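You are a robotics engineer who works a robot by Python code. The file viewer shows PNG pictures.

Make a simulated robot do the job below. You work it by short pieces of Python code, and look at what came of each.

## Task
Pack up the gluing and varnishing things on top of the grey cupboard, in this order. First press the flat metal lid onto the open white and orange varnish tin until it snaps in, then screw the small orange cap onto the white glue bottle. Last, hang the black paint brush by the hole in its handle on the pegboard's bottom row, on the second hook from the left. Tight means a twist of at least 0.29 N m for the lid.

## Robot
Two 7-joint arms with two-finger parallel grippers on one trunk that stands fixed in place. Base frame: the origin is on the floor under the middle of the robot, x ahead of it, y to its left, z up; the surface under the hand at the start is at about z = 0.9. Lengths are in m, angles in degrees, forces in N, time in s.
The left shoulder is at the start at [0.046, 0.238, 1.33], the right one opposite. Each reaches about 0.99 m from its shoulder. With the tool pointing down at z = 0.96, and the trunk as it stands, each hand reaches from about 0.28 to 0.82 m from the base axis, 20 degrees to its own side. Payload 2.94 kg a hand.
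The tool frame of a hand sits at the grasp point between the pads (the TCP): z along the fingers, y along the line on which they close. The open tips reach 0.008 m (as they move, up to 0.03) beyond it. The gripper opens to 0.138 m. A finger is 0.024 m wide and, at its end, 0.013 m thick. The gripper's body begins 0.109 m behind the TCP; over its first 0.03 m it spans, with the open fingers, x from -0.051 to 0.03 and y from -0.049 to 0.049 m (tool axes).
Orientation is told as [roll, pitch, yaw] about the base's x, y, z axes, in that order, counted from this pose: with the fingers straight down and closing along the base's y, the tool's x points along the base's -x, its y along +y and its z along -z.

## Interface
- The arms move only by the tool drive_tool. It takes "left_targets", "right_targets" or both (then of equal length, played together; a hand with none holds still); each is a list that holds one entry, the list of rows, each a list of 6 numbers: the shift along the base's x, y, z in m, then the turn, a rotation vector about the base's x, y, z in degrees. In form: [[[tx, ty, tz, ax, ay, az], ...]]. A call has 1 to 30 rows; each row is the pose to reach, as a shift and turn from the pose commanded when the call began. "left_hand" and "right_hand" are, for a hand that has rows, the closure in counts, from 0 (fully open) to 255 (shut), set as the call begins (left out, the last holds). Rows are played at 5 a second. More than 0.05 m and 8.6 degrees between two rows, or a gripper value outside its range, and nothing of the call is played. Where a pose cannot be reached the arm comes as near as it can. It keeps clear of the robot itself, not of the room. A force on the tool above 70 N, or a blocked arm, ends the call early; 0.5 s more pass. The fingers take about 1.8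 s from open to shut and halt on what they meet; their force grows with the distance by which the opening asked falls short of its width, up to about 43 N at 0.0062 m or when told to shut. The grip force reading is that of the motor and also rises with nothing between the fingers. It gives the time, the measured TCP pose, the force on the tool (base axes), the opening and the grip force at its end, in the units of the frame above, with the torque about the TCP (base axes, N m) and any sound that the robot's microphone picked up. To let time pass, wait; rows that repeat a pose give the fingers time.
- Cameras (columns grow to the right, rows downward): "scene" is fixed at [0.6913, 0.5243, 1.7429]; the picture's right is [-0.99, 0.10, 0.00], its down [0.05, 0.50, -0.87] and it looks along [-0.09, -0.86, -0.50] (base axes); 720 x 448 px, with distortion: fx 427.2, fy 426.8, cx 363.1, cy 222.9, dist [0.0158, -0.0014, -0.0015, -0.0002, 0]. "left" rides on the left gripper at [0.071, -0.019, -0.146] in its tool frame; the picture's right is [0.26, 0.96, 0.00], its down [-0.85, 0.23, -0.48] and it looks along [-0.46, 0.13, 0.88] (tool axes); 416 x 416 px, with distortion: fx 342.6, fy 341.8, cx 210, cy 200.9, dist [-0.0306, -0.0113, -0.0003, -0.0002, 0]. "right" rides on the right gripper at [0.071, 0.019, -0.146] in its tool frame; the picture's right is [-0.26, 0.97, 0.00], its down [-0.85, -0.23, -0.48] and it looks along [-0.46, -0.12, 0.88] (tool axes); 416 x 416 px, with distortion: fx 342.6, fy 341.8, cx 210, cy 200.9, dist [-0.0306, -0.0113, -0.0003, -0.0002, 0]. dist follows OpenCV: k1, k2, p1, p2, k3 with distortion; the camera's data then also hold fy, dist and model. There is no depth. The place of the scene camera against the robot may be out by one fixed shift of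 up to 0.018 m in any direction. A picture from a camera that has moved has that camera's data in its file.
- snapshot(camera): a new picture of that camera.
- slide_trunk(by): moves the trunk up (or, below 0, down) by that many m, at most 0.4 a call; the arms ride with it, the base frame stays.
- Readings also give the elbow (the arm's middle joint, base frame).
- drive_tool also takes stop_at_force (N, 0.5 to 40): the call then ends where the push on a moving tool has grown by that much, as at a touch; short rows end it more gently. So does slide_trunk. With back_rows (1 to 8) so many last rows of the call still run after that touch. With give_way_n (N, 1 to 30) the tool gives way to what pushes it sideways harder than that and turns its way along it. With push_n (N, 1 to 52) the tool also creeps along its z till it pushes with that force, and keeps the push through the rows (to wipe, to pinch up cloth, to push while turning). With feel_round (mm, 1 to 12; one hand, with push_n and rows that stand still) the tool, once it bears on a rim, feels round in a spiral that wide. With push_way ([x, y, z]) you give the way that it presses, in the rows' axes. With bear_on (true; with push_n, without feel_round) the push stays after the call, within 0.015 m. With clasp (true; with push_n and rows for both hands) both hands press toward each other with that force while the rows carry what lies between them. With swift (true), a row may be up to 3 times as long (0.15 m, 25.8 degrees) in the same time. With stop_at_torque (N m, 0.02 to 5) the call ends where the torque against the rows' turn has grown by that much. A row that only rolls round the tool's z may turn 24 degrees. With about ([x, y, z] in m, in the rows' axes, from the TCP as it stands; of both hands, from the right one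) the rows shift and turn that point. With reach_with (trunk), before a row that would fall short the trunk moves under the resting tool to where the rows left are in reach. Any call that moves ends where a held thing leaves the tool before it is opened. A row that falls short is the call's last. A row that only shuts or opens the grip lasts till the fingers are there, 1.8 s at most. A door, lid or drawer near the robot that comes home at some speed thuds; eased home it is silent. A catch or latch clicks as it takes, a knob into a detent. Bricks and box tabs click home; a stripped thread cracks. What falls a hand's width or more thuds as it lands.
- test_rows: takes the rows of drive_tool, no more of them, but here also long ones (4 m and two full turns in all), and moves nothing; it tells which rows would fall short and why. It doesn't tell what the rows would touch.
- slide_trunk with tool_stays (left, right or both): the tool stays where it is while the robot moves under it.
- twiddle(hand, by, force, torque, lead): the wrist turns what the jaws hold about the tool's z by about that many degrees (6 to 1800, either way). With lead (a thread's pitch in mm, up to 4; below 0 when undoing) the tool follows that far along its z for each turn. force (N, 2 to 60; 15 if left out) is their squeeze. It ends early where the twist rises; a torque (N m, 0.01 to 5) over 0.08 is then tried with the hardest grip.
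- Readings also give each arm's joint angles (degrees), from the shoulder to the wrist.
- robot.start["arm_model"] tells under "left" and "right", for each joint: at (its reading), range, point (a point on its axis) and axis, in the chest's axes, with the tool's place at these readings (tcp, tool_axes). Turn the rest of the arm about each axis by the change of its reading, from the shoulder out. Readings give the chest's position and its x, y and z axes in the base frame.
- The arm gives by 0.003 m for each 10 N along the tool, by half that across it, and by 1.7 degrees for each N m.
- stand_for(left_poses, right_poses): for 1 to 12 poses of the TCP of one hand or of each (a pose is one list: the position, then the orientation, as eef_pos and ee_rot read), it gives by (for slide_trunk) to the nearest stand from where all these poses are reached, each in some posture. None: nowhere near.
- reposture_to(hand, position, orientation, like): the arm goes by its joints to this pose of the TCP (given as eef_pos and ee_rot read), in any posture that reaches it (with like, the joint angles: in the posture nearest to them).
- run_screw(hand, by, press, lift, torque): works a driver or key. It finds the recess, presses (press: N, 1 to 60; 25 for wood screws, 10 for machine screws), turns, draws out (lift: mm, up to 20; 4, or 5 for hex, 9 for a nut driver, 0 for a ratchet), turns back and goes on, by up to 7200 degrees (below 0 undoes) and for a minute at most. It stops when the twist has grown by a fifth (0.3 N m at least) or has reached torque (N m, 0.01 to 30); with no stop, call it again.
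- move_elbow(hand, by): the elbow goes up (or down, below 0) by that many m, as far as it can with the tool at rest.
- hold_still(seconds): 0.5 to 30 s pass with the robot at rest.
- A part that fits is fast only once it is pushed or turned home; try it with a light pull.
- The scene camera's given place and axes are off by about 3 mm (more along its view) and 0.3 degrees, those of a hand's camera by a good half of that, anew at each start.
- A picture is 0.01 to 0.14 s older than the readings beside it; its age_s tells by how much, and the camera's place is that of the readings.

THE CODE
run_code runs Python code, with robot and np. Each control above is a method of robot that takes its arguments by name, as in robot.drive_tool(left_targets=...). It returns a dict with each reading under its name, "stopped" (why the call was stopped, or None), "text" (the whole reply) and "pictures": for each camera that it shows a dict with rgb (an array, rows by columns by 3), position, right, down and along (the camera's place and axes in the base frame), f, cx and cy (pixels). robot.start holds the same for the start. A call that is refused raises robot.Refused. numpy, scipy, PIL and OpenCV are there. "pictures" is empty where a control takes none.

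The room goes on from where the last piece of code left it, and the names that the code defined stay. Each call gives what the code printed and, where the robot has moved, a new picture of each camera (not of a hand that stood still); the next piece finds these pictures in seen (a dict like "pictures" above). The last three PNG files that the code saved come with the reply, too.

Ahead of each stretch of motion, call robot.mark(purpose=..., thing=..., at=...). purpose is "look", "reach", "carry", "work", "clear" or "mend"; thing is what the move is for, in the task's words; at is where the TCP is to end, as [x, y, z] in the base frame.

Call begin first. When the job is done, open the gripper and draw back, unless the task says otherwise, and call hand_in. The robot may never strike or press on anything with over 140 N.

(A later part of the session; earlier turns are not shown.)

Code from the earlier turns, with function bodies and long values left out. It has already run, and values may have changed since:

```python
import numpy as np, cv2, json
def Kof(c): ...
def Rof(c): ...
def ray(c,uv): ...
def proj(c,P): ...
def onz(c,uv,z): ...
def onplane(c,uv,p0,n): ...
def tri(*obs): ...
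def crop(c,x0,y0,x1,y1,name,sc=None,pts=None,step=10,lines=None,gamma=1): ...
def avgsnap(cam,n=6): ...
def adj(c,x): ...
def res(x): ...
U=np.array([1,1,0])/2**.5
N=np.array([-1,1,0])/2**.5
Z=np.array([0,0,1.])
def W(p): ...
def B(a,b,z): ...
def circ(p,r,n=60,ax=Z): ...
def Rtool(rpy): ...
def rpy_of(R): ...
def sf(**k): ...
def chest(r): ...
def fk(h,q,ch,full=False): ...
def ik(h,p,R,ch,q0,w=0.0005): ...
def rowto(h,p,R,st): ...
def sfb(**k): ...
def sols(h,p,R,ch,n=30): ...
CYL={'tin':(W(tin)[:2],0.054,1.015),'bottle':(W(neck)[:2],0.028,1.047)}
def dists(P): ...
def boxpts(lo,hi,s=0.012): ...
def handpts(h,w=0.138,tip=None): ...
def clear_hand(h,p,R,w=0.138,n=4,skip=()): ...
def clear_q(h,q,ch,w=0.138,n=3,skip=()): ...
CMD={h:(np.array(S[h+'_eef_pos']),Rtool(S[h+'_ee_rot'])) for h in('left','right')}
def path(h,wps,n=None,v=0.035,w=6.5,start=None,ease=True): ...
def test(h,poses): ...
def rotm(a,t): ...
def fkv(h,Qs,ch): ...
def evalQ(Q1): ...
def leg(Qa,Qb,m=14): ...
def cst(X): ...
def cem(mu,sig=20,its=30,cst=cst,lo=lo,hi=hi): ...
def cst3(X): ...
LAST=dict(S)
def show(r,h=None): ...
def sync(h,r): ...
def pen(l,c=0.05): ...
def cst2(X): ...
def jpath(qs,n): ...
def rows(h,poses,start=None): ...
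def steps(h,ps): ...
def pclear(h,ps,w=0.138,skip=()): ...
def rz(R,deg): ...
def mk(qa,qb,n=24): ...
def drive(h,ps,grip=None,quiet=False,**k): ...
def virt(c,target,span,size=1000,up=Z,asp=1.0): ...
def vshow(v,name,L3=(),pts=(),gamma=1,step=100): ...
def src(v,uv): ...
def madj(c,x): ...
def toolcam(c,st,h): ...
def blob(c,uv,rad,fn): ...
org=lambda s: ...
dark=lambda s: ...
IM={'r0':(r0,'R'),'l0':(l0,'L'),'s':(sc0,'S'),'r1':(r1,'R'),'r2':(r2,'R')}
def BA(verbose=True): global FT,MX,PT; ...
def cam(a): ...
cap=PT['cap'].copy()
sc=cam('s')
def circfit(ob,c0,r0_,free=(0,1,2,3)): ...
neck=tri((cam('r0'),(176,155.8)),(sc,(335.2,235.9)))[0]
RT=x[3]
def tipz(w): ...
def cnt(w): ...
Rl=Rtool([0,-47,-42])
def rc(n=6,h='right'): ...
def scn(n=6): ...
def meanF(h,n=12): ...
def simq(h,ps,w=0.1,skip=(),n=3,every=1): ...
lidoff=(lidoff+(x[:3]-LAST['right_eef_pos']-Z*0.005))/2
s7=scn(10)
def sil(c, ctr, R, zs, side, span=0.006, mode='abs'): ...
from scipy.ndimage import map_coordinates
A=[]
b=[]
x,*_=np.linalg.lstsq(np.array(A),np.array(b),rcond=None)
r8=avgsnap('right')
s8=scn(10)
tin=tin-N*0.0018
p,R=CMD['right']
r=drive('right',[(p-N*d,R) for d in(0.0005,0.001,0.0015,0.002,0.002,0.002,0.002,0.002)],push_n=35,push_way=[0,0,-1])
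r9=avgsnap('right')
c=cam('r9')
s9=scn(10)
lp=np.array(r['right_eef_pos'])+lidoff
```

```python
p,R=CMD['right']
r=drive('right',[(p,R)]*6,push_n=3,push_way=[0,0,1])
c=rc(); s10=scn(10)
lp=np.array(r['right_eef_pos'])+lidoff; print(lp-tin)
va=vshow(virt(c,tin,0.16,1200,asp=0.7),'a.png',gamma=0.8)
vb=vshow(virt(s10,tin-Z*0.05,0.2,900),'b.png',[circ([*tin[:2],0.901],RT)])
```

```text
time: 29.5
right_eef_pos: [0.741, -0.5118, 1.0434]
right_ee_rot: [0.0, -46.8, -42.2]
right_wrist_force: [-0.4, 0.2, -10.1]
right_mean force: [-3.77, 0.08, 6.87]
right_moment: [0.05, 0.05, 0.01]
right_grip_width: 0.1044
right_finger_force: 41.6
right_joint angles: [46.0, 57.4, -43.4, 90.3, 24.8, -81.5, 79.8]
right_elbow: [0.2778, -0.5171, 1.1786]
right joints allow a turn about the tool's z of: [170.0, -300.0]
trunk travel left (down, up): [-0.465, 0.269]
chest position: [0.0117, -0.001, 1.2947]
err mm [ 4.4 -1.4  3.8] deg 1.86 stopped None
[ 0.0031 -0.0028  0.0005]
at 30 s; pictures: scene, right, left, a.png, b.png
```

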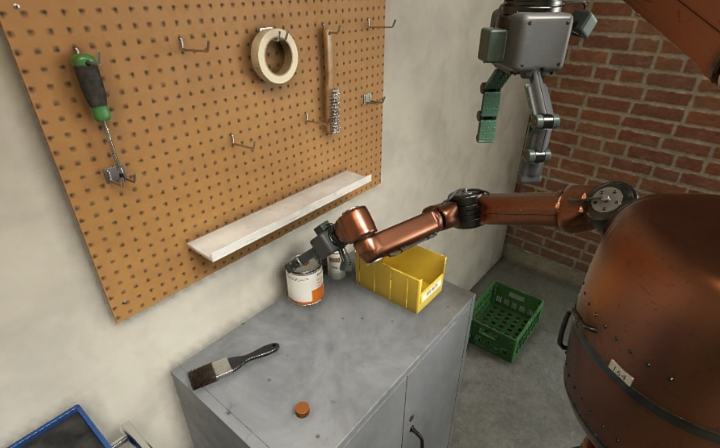

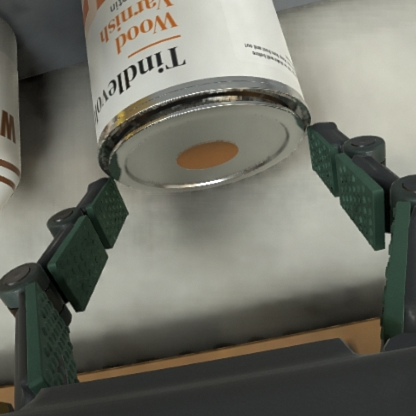

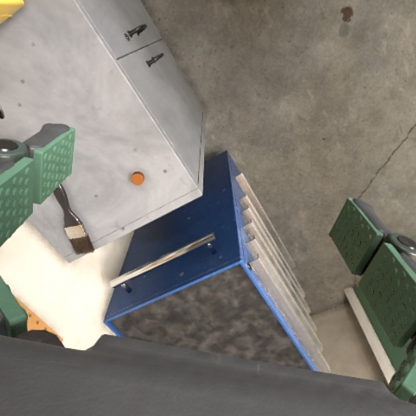

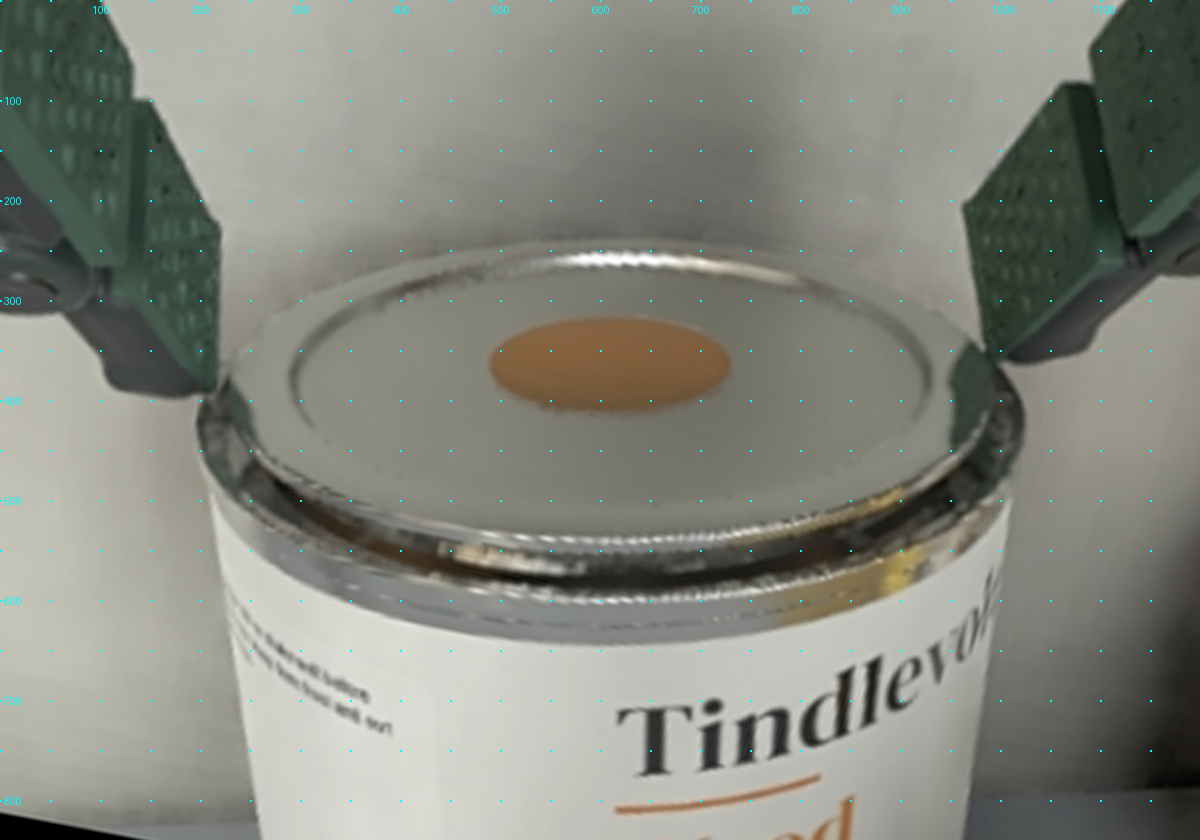

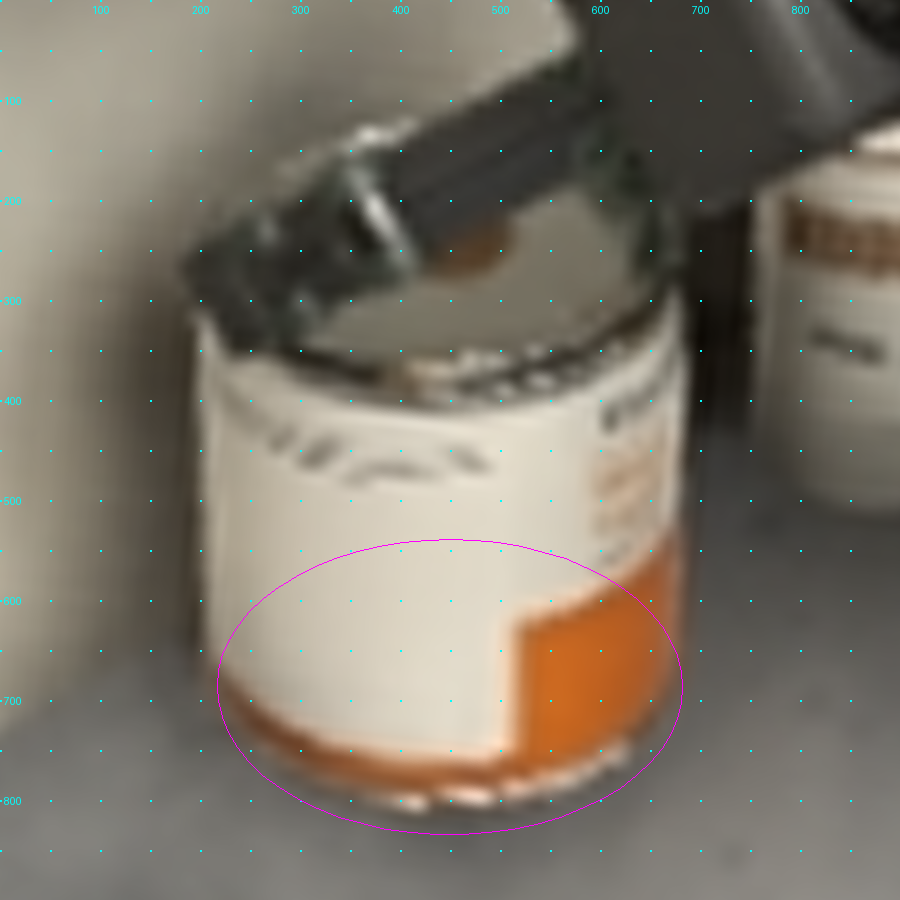

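```python
p,R=CMD['right']
r=drive('right',[(p+N*0.002-Z*0.0005,R)]+[(p+N*0.0035-Z*d,R) for d in(0.002,0.0035,0.005,0.006,0.007,0.008,0.009)],stop_at_force=11)
```

```text
time: 31.6
right_eef_pos: [0.7375, -0.5093, 1.0401]
right_ee_rot: [0.6, -47.1, -42.5]
right_wrist_force: [0.0, -2.4, 1.3]
right_moment: [0.16, -0.08, -0.02]
right_grip_width: 0.1044
right_finger_force: 41.7
right_joint angles: [45.2, 57.3, -43.3, 90.9, 23.9, -81.3, 80.5]
right_elbow: [0.2716, -0.5182, 1.1721]
right joints allow a turn about the tool's z of: [170.0, -300.0]
trunk travel left (down, up): [-0.465, 0.269]
chest position: [0.0102, -0.0015, 1.2936]
err mm [-1.   0.   5.7] deg 0.53 stopped None
at 32 s; pictures: scene, right
```

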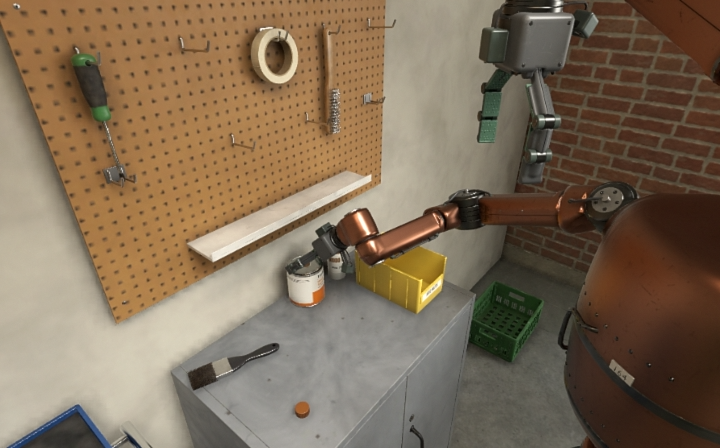

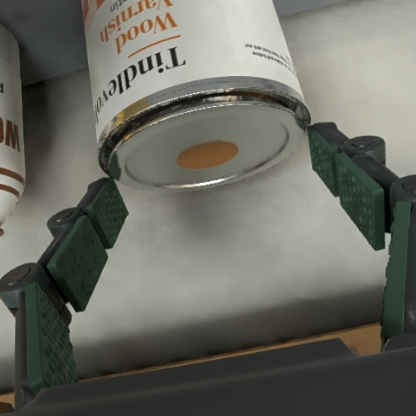

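```python
CMD['right']=(np.array([0.7385,-0.5088,1.0395]),Rl)
p,R=CMD['right']
robot.mark(purpose='clear',thing='flat metal lid',at=(p+N*0.03+Z*0.022).tolist())
r=drive('right',[(p,R),(p,R),(p+Z*0.004+N*0.002,R),(p+Z*0.013+N*0.013,R),(p+Z*0.022+N*0.03,R)],grip=cnt(0.122))
c=rc(); va=vshow(virt(c,tin,0.16,1200,asp=0.6),'a.png',gamma=0.8)
CYL['tin']=(W(tin)[:2],0.054,1.024)
Rb=Rtool([0,-52,-45]); COb=np.array([0.0118,0,tipz(0.027)])
gb=np.array([*neck[:2],1.034])-Rb@COb; print(gb,clear_hand('right',gb+Z*0.006,Rb,0.055,6))
pb=gb+N*0.055+Z*0.02
ps=path('right',[((CMD['right'][0]+pb)/2+N*0.022+Z*0.008,Rtool([0,-49.5,-43.5])),(pb,Rb)],n=8)
print(steps('right',ps),pclear('right',ps[:4],0.11),pclear('right',ps,0.06))
robot.mark(purpose='reach',thing='white glue bottle',at=gb.tolist())
r=drive('right',ps,grip=cnt(0.055))
r10=avgsnap('right'); st10=dict(LAST); IM['r10']=(r10,'R'); c=cam('r10'); s11=scn(10)
vb=vshow(virt(c,neck-Z*0.02,0.12,1000,asp=0.8),'b.png',[circ(neck,0.0135),circ([*neck[:2],1.003],0.0288)],gamma=0.8)
vshow(virt(s11,tin-Z*0.05,0.2,900),'c.png');
```

```text
time: 33.4
right_eef_pos: [0.7162, -0.4861, 1.0614]
right_ee_rot: [0.2, -46.9, -42.3]
right_wrist_force: [-0.5, 0.6, -1.0]
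right_moment: [0.02, 0.01, 0.01]
right_grip_width: 0.1215
right_finger_force: 0.0
right_joint angles: [44.6, 58.4, -41.9, 97.9, 24.7, -87.3, 81.9]
right_elbow: [0.2669, -0.5235, 1.1764]
right joints allow a turn about the tool's z of: [170.0, -300.0]
trunk travel left (down, up): [-0.465, 0.269]
chest position: [0.01, -0.0011, 1.2935]
err mm [-1.1  1.5 -0.1] deg 0.23 stopped None
[ 0.6382 -0.5973  1.0614] [(-0.001, 'fing', 'bottle'), (0.027, 'body', 'shelf'), (0.043, 'cam', 'ybox'), (0.043, 'fing', 'tin'), (0.044, 'fing', 'wall'), (0.051, 'fing', 'ybox')]
{'n': 8, 'len': np.float64(0.148), 'rot': 6, 'maxd': np.float64(0.023), 'maxw': np.float64(1.0)} ((0.022, 'fing', 'tin'), 0) ((0.013, 'fing', 'tin'), 0)
time: 35.5
right_eef_pos: [0.5967, -0.5581, 1.0801]
right_ee_rot: [0.0, -51.8, -45.1]
right_wrist_force: [-0.6, 0.6, 0.1]
right_moment: [-0.02, 0.0, 0.0]
right_grip_width: 0.0557
right_finger_force: 0.1
right_joint angles: [24.9, 75.3, -32.1, 118.5, 22.7, -86.7, 90.4]
right_elbow: [0.1505, -0.5966, 1.2075]
right joints allow a turn about the tool's z of: [270.0, -290.0]
trunk travel left (down, up): [-0.465, 0.269]
chest position: [0.0104, -0.0013, 1.2936]
err mm [-2.6  0.3 -1.3] deg 0.22 stopped None
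at 35 s; pictures: scene, right, a.png, b.png, c.png
```

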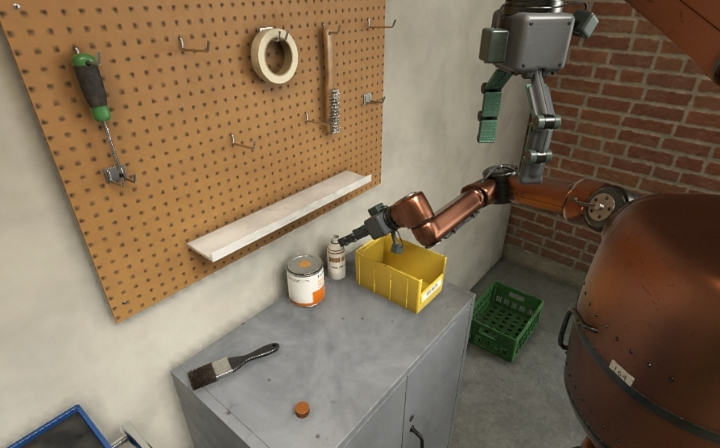

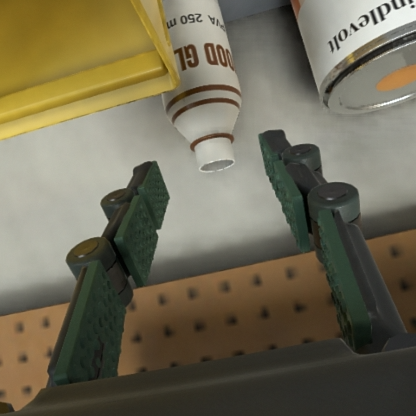

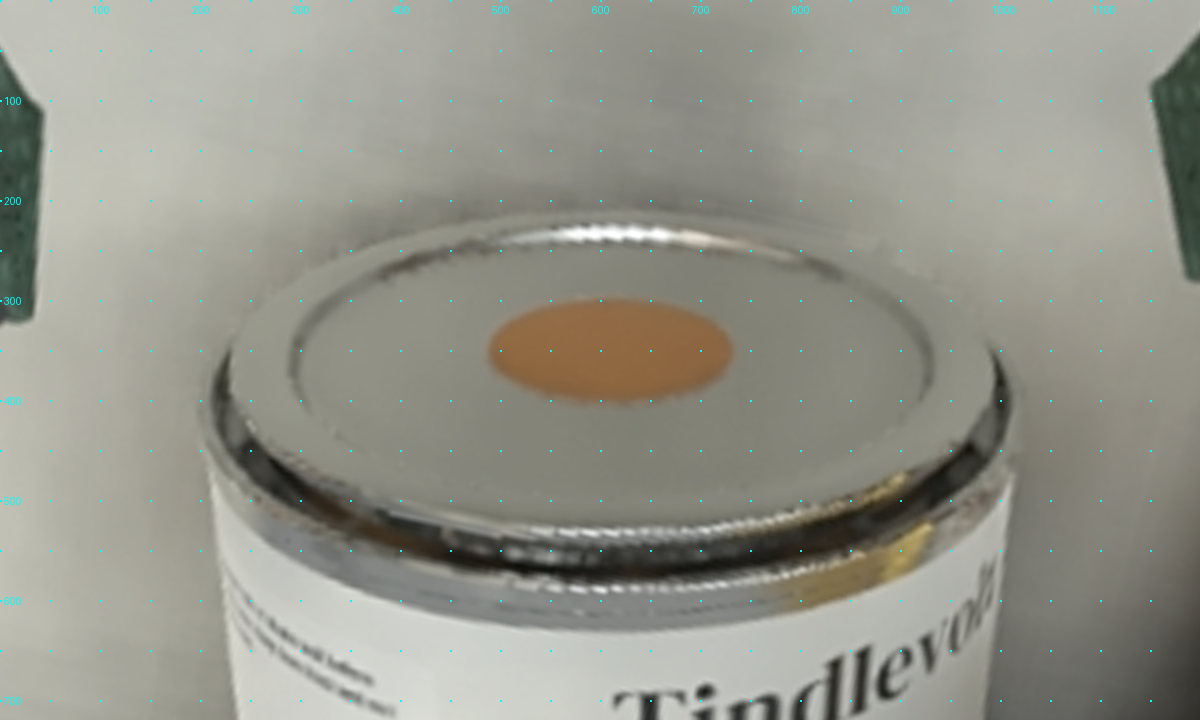

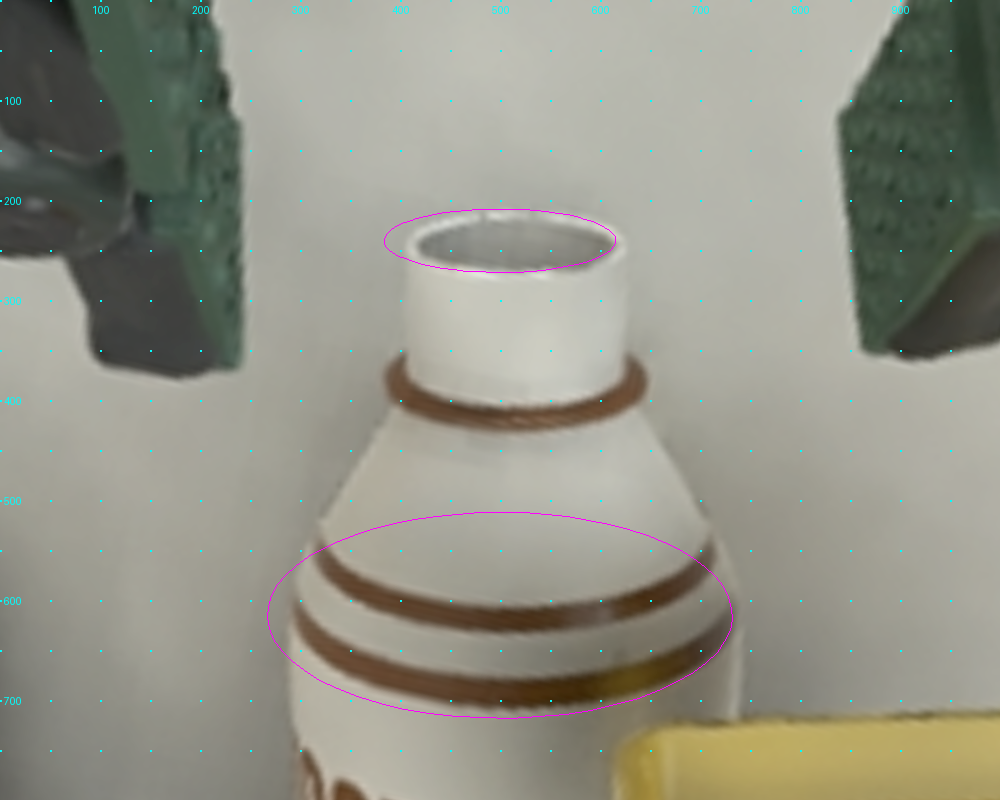

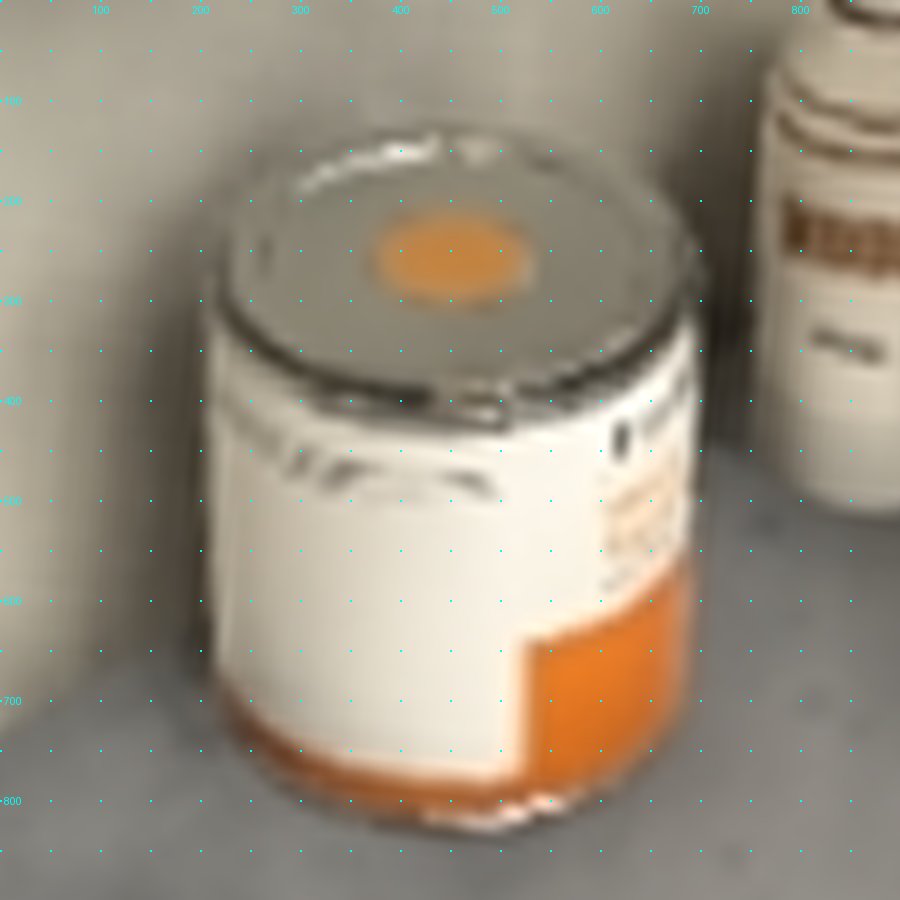

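```python
print(W(tri((c,src(vb,(515,244))),(sc,(335.2,235.9)),(cam('r0'),(176,155.8)))[0]))
neck=B(0.0274,-0.891,1.0495); neck0=neck.copy()
bias=np.array([-0.002,0.0003,-0.0008])
gb=np.array([*neck[:2],1.0355])-Rb@COb-bias
ps=path('right',[(gb+N*0.02+Z*0.004,Rb),(gb,Rb)],n=7)
r=drive('right',ps,grip=cnt(0.042),quiet=True)
c=rc(); vb=vshow(virt(c,neck-Z*0.02,0.12,1000,asp=0.7),'a.png',[circ(neck,0.0133)],gamma=0.8)
print(r['right_wrist_force'],r['right_grip_width'])
if np.linalg.norm(r['right_wrist_force'])<2.5:
    r=drive('right',[CMD['right']],grip=cnt(0.019))
    c=rc(); vb=vshow(virt(c,neck-Z*0.02,0.12,1000,asp=0.7),'b.png',[circ(neck,0.0133)],gamma=0.8); rb0=c
    vshow(virt(scn(),neck,0.3,900),'c.png');
```

```text
[ 0.0281 -0.8899  1.0496]
err mm [-1.8  0.3 -1.4] deg 0.22 stopped None
[-0.7, 0.4, 0.8] 0.0426
time: 38.8
right_eef_pos: [0.6379, -0.5994, 1.0628]
right_ee_rot: [0.2, -52.0, -45.2]
right_wrist_force: [0.8, -0.6, 0.6]
right_mean force: [-0.11, -0.11, 0.22]
right_moment: [-0.04, -0.09, 0.0]
right_grip_width: 0.0256
right_finger_force: 41.4
right_joint angles: [28.0, 73.1, -34.4, 106.8, 22.4, -78.7, 86.4]
right_elbow: [0.1657, -0.5905, 1.206]
right joints allow a turn about the tool's z of: [270.0, -290.0]
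trunk travel left (down, up): [-0.465, 0.269]
chest position: [0.0104, -0.0001, 1.2948]
err mm [-2.2  0.3 -0.9] deg 0.13 stopped None
at 39 s; pictures: scene, right, a.png, b.png, c.png
```

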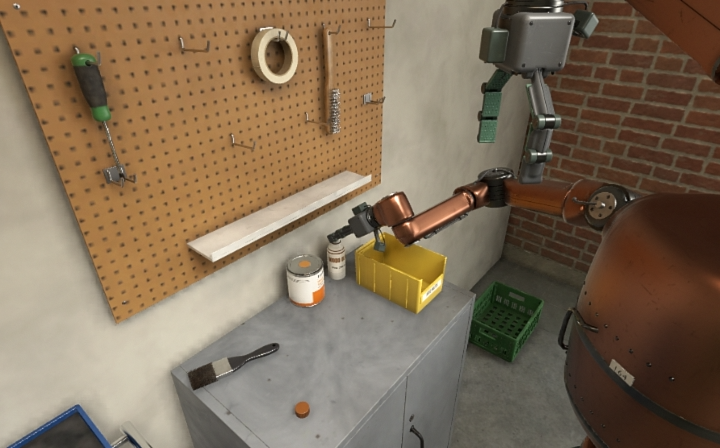

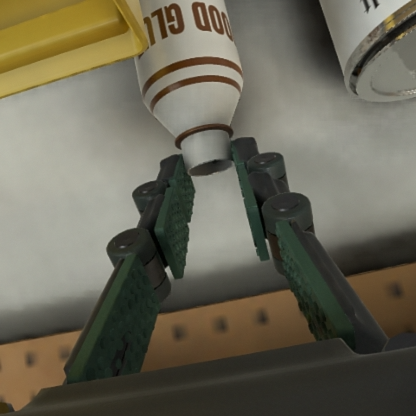

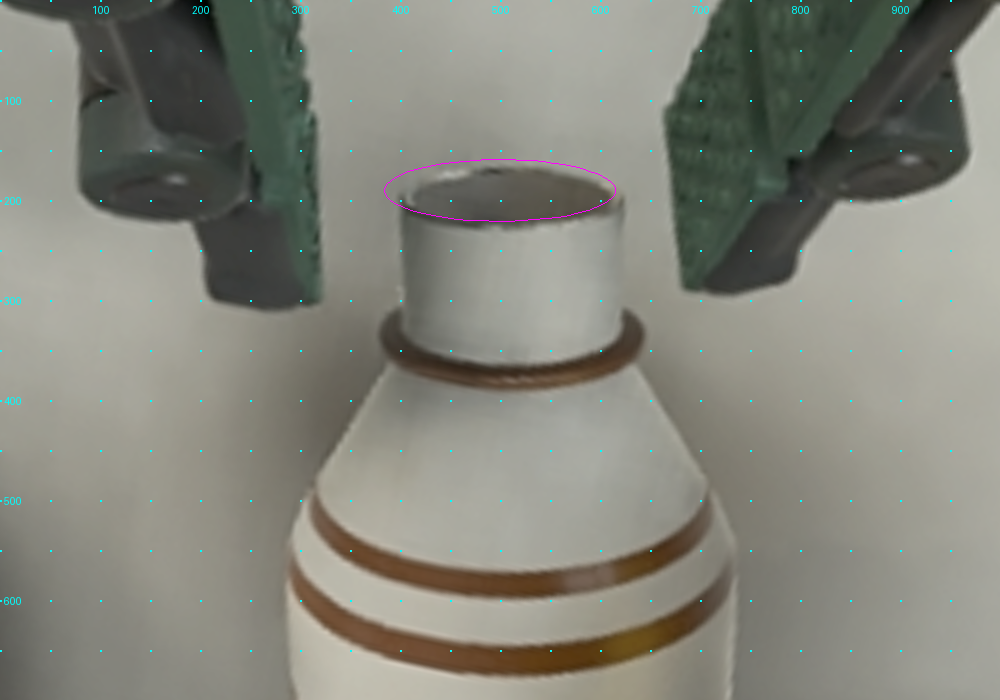

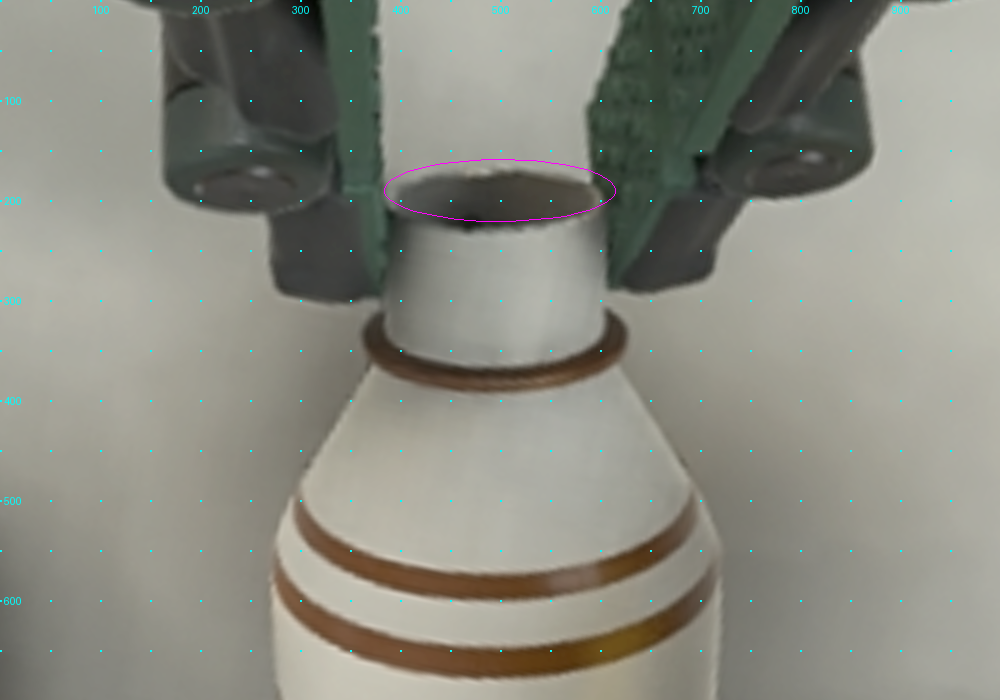

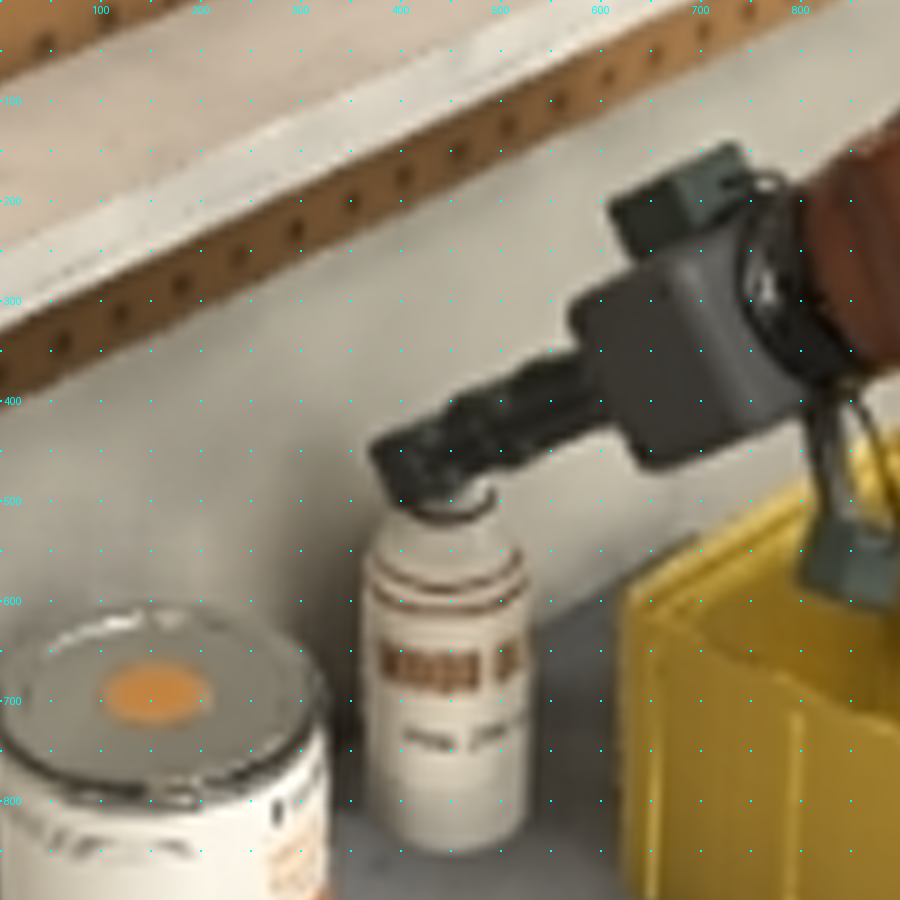

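```python
CYL.pop('bottle',None)
pg,_=CMD['right']; nk=B(0.029,-0.8905,1.049); NO=Rb.T@(nk-pg); print('neck in tool',NO); pg0=pg.copy()
def bp(a,b,dz,yaw,off=None): 
    R=Rtool([0,-52,yaw]); return (B(a,b,1.049+dz)-R@(NO if off is None else off),R)
SP=(0.26,-0.63)
wr=[bp(0.030,-0.8895,0.008,-45),bp(0.052,-0.868,0.014,-45),bp(0.072,-0.840,0.017,-43),bp(0.12,-0.77,0.02,-33),bp(SP[0]-0.012,SP[1]-0.012,0.015,-12),bp(*SP,0.0025,-10)]
psR=path('right',wr,n=24,v=0.03)
RLg=Rtool([0,-65,-45]); gL=B(*SP,0.965)-RLg[:,2]*0.008; preL=gL-RLg[:,2]*0.13+U*0.03+Z*0.02
psL=path('left',[(np.array([0.5,-0.04,1.3]),Rtool([0,-40,-25])),(preL,RLg)],n=24)
print(steps('right',psR),steps('left',psL))
bd=[{k:round(float(v[0]-0.028),3) for k,v in dists((p+R@NO-Z*0.08)[None]).items() if k in('tin','ybox')} for p,R in psR]; print(bd[:12])
def test2(a,b):
    try: return robot.test_rows(right_targets=rows('right',a),left_targets=rows('left',b))['text']
    except robot.Refused as e: return 'REF '+str(e)
print(test2(psR,psL))
qR=simq('right',psR,0.026,every=4); qL=simq('left',psL,0.09,every=4)
def selfclear(qR,qL,wR=0.05,wL=0.09):
    ch=chest(LAST); S_=[]
    for h,q,w in(('right',qR,wR),('left',qL,wL)):
        p,R,pts=fk(h,q,ch,True); H=np.vstack(list(handpts(h,w).values()))[::3]@R.T+p
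        A=np.vstack([np.linspace(pts[1],pts[3],10),np.linspace(pts[3],pts[5],10)]); S_.append((np.vstack([H,A]),np.r_[np.zeros(len(H)),np.full(20,0.055)]))
    return round(float((np.linalg.norm(S_[0][0][:,None]-S_[1][0],axis=2)-S_[0][1][:,None]-S_[1][1]).min()),3)
print('self',selfclear(qR,qL))
for pit in (0,-3,-6):
    Rc=Rtool([0,pit,0]); gc=np.array([*cap[:2],0.904])-Rc[:,2]*0.0296
    print(pit,test2(psR+[(psR[-1][0]+Z*0.05,psR[-1][1]),(gc+Z*0.07,Rc),(gc,Rc)],psL+[psL[-1],(gL,RLg),(gL,RLg)]))
```

```text
neck in tool [0.0031 0.0004 0.02  ]
{'n': 24, 'len': np.float64(0.355), 'rot': 35, 'maxd': np.float64(0.019), 'maxw': np.float64(1.9)} {'n': 24, 'len': np.float64(0.532), 'rot': 79, 'maxd': np.float64(0.025), 'maxw': np.float64(4.5)}
[{'ybox': 0.047, 'tin': 0.052}, {'ybox': 0.042, 'tin': 0.046}, {'ybox': 0.032, 'tin': 0.035}, {'ybox': 0.026, 'tin': 0.027}, {'ybox': 0.023, 'tin': 0.023}, {'ybox': 0.024, 'tin': 0.022}, {'ybox': 0.03, 'tin': 0.024}, {'ybox': 0.038, 'tin': 0.028}, {'ybox': 0.047, 'tin': 0.035}, {'ybox': 0.056, 'tin': 0.041}, {'ybox': 0.067, 'tin': 0.049}, {'ybox': 0.079, 'tin': 0.057}]
every row is in reach
0 [ 29.  73. -34. 107.  23. -79.  86.] 0.0 [-0.3  -0.54  1.21] [(0.023, 'body', 'shelf'), (0.04, 'fing', 'wall'), (0.046, 'cam', 'ybox')]
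4 [ 31.  71. -36. 113.  22. -86.  87.] 0.0 [-0.28 -0.54  1.2 ] [(0.04, 'fing', 'tin'), (0.042, 'fing', 'ybox'), (0.046, 'body', 'shelf')]
8 [ 31.  70. -37. 121.  21. -88.  87.] 0.0 [-0.28 -0.54  1.19] [(0.056, 'fing', 'ybox'), (0.062, 'fing', 'tin'), (0.071, 'cam', 'ybox')]
12 [ 33.  68. -40. 126.  19. -89.  85.] 0.0 [-0.26 -0.54  1.18] [(0.086, 'cam', 'ybox'), (0.089, 'fing', 'ybox'), (0.091, 'fing', 'tin')]
16 [ 36.  64. -44. 129.  17. -90.  83.] 0.0 [-0.24 -0.55  1.17] [(0.11, 'body', 'ybox'), (0.112, 'fore', 'ybox'), (0.117, 'cam', 'ybox')]
20 [ 38.  59. -47. 131.  16. -90.  81.] 0.0 [-0.21 -0.55  1.16] [(0.096, 'fore', 'ybox'), (0.097, 'upper', 'ybox'), (0.132, 'body', 'ybox')]
23 [ 39.  57. -50. 130.  14. -88.  80.] 0.0 [-0.2  -0.54  1.14] [(0.083, 'upper', 'ybox'), (0.084, 'fore', 'ybox'), (0.137, 'fing', 'cup')]
0 [ 138.   41.  -72.   75.  136. -113.   77.] 0.0 [ 0.39 -0.01  1.62] [(0.46, 'body', 'tape'), (0.46, 'body', 'tophooks'), (0.467, 'fing', 'tape')]
4 [132.  49. -72. 102. 122. -93.  77.] 0.0 [0.45 0.03 1.59] [(0.456, 'fing', 'h2'), (0.457, 'fing', 'tape'), (0.466, 'body', 'tape')]
8 [124.  54. -76. 124.  99. -76.  82.] 0.0 [0.49 0.04 1.55] [(0.413, 'fing', 'trolley'), (0.424, 'fing', 'shelf'), (0.429, 'fing', 'ybox')]
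12 [112.  54. -84. 136.  65. -67.  90.] 0.0 [0.53 0.03 1.49] [(0.337, 'fing', 'trolley'), (0.344, 'fing', 'cup'), (0.362, 'fing', 'ybox')]
16 [ 96.  48. -91. 135.  34. -63.  94.] 0.0 [ 0.55 -0.    1.39] [(0.254, 'fing', 'cup'), (0.286, 'fing', 'trolley'), (0.297, 'fing', 'ybox')]
20 [ 82.  40. -95. 124.   7. -56.  95.] 0.0 [ 0.55 -0.02  1.28] [(0.166, 'fing', 'cup'), (0.238, 'fing', 'ybox'), (0.241, 'body', 'cup')]
23 [ 74.  35. -96. 114.  -6. -49.  96.] 0.0 [ 0.54 -0.03  1.22] [(0.121, 'fing', 'cup'), (0.182, 'body', 'cup'), (0.184, 'cam', 'cup')]
self 0.026
0 every row is in reach
-3 every row is in reach
-6 every row is in reach
at 39 s; pictures: scene
```

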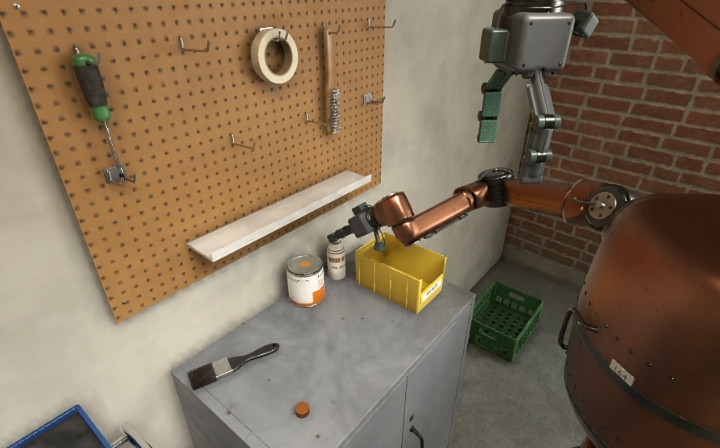

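```python
def drive2(a,b,gR=None,gL_=None,**k):
    kw=dict(right_targets=rows('right',a),left_targets=rows('left',b))
    if gR is not None: kw['right_hand']=int(gR)
    if gL_ is not None: kw['left_hand']=int(gL_)
    r=robot.drive_tool(**kw,**k); show(r)
    for h,ps in(('right',a),('left',b)):
        if r['stopped']: sync(h,r)
        else: CMD[h]=(np.array(ps[-1][0],float),ps[-1][1])
        print(h,'err mm',((np.array(r[h+'_eef_pos'])-ps[-1][0])*1000).round(1))
    return r
wr[-2]=bp(SP[0]-0.012,SP[1]-0.012,0.016,-7); wr[-1]=bp(*SP,0.004,-5)
psR=path('right',wr,n=24,v=0.03)
preL=gL-RLg[:,2]*0.145+U*0.045+Z*0.015
psL=path('left',[(np.array([0.5,-0.03,1.3]),Rtool([0,-40,-25])),(preL,RLg)],n=24)
t=test2(psR,psL); print(t)
robot.mark(purpose='carry',thing='white glue bottle',at=bp(*SP,0,-5)[0].tolist())
r=drive2(psR,psL,gL_=cnt(0.085))
c=rc(); npos=np.array(r['right_eef_pos'])+Rtool(r['right_ee_rot'])@NO
vshow(virt(c,npos-Z*0.02,0.12,1000,asp=0.7),'a.png',[circ(npos,0.0133)],gamma=0.8);
```

```text
every row is in reach
time: 45.0
left_eef_pos: [0.5619, -0.1306, 1.0472]
left_ee_rot: [0.2, -64.9, -45.2]
left_wrist_force: [0.2, 0.1, 0.3]
left_moment: [-0.03, -0.03, -0.01]
left_grip_width: 0.0842
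left_finger_force: 0.0
left_joint angles: [73.8, 38.7, -96.1, 116.4, -7.0, -48.2, 95.9]
left_elbow: [0.3961, 0.381, 1.2283]
right_eef_pos: [0.6143, -0.26, 1.0684]
right_ee_rot: [0.0, -51.9, -5.0]
right_wrist_force: [0.0, 0.3, -2.2]
right_moment: [0.01, 0.05, 0.01]
right_grip_width: 0.0256
right_finger_force: 41.9
right_joint angles: [37.1, 60.0, -48.2, 131.9, 15.9, -82.5, 76.0]
right_elbow: [0.2313, -0.5387, 1.1532]
left joints allow a turn about the tool's z of: [340.0, -170.0]
right joints allow a turn about the tool's z of: [170.0, -310.0]
trunk travel left (down, up): [-0.465, 0.269]
chest position: [0.0106, 0.0009, 1.2926]
right err mm [-1.2  0.8  0.7]
left err mm [-1.2  1.2  2.5]
at 45 s; pictures: scene, right, left, a.png
```

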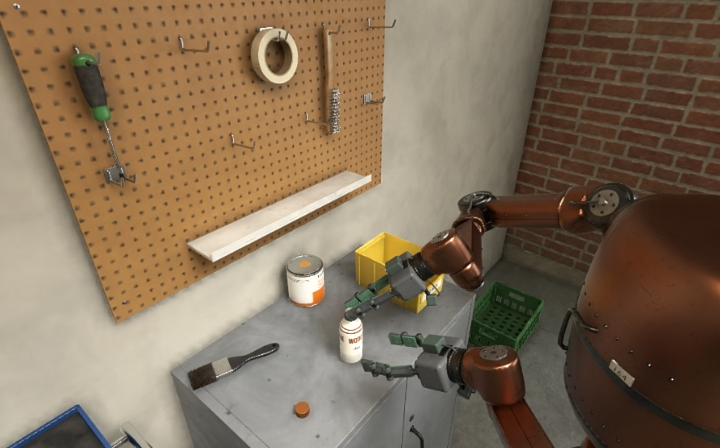

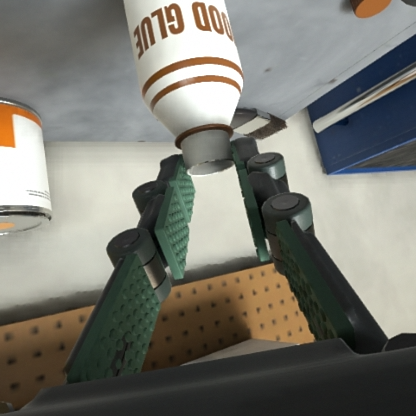

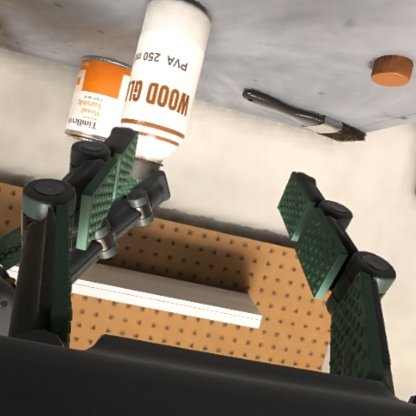

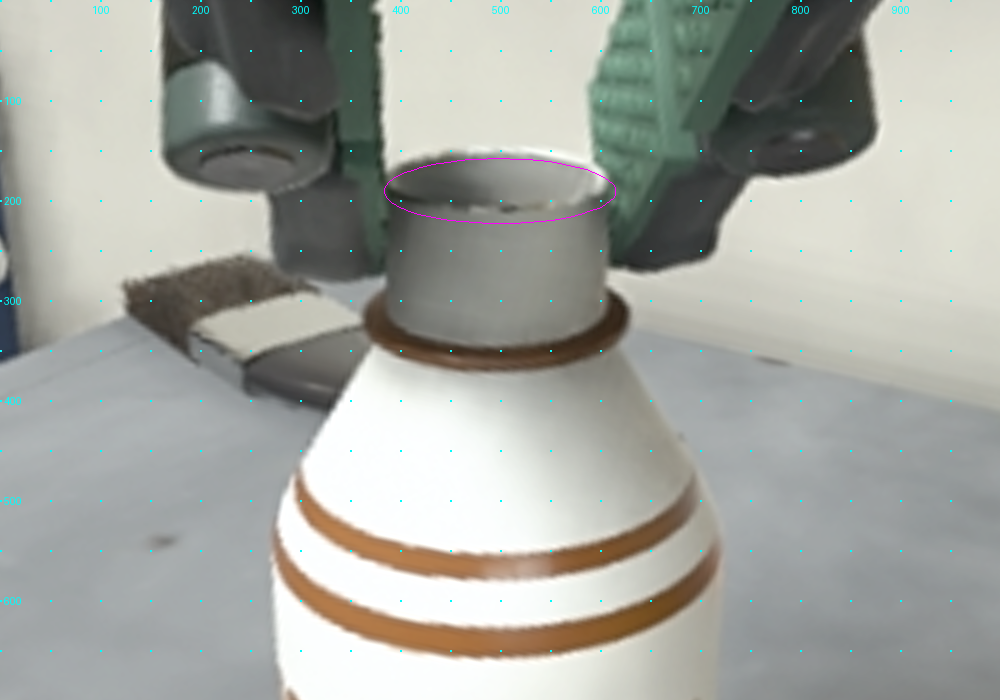

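```python
p,R=CMD['right']
r=drive('right',[(p-Z*d,R) for d in(0.0025,0.0045,0.006,0.007,0.008)],stop_at_force=4)
l1=avgsnap('left'); IM['l1']=(l1,'L'); stl1=dict(LAST); cl=cam('l1'); c=rc(); s12=scn(10)
npos=np.array(r['right_eef_pos'])+Rtool(r['right_ee_rot'])@NO; print(npos,W(npos))
va=vshow(virt(cl,npos-Z*0.075,0.2,1000),'a.png',[circ([*npos[:2],z],rr) for z,rr in((1.049,0.013),(1.0,0.028),(0.901,0.028))])
vb=vshow(virt(cl,[0.9,-0.26,0.905],0.25,1200,asp=0.4),'b.png')
vc=vshow(virt(cl,tin,0.16,1000,asp=0.4),'c.png')
```

```text
time: 46.7
right_eef_pos: [0.6143, -0.2606, 1.0622]
right_ee_rot: [0.1, -52.0, -5.0]
right_wrist_force: [-0.1, -0.1, -2.0]
right_moment: [0.03, 0.01, -0.02]
right_grip_width: 0.0256
right_finger_force: 41.8
right_joint angles: [36.6, 59.7, -48.3, 131.5, 15.2, -82.0, 76.0]
right_elbow: [0.2286, -0.5375, 1.1469]
right joints allow a turn about the tool's z of: [170.0, -310.0]
trunk travel left (down, up): [-0.465, 0.269]
chest position: [0.0105, 0.001, 1.2925]
stopped in row 5 (right hand): the force on the tool changed by as much as was asked; the commanded pose now lies on the row's line, as far along as the tool got
err mm [-1.2  0.2  2.5] deg 0.1 stopped stopped in row 5 (right hand): the force on the tool changed by as much as was asked; the commanded pose now lies on the row's line, as far along as the tool got
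[ 0.6281 -0.2614  1.0475] [ 0.2593 -0.629   1.0475]
at 47 s; pictures: scene, right, a.png, b.png, c.png
```

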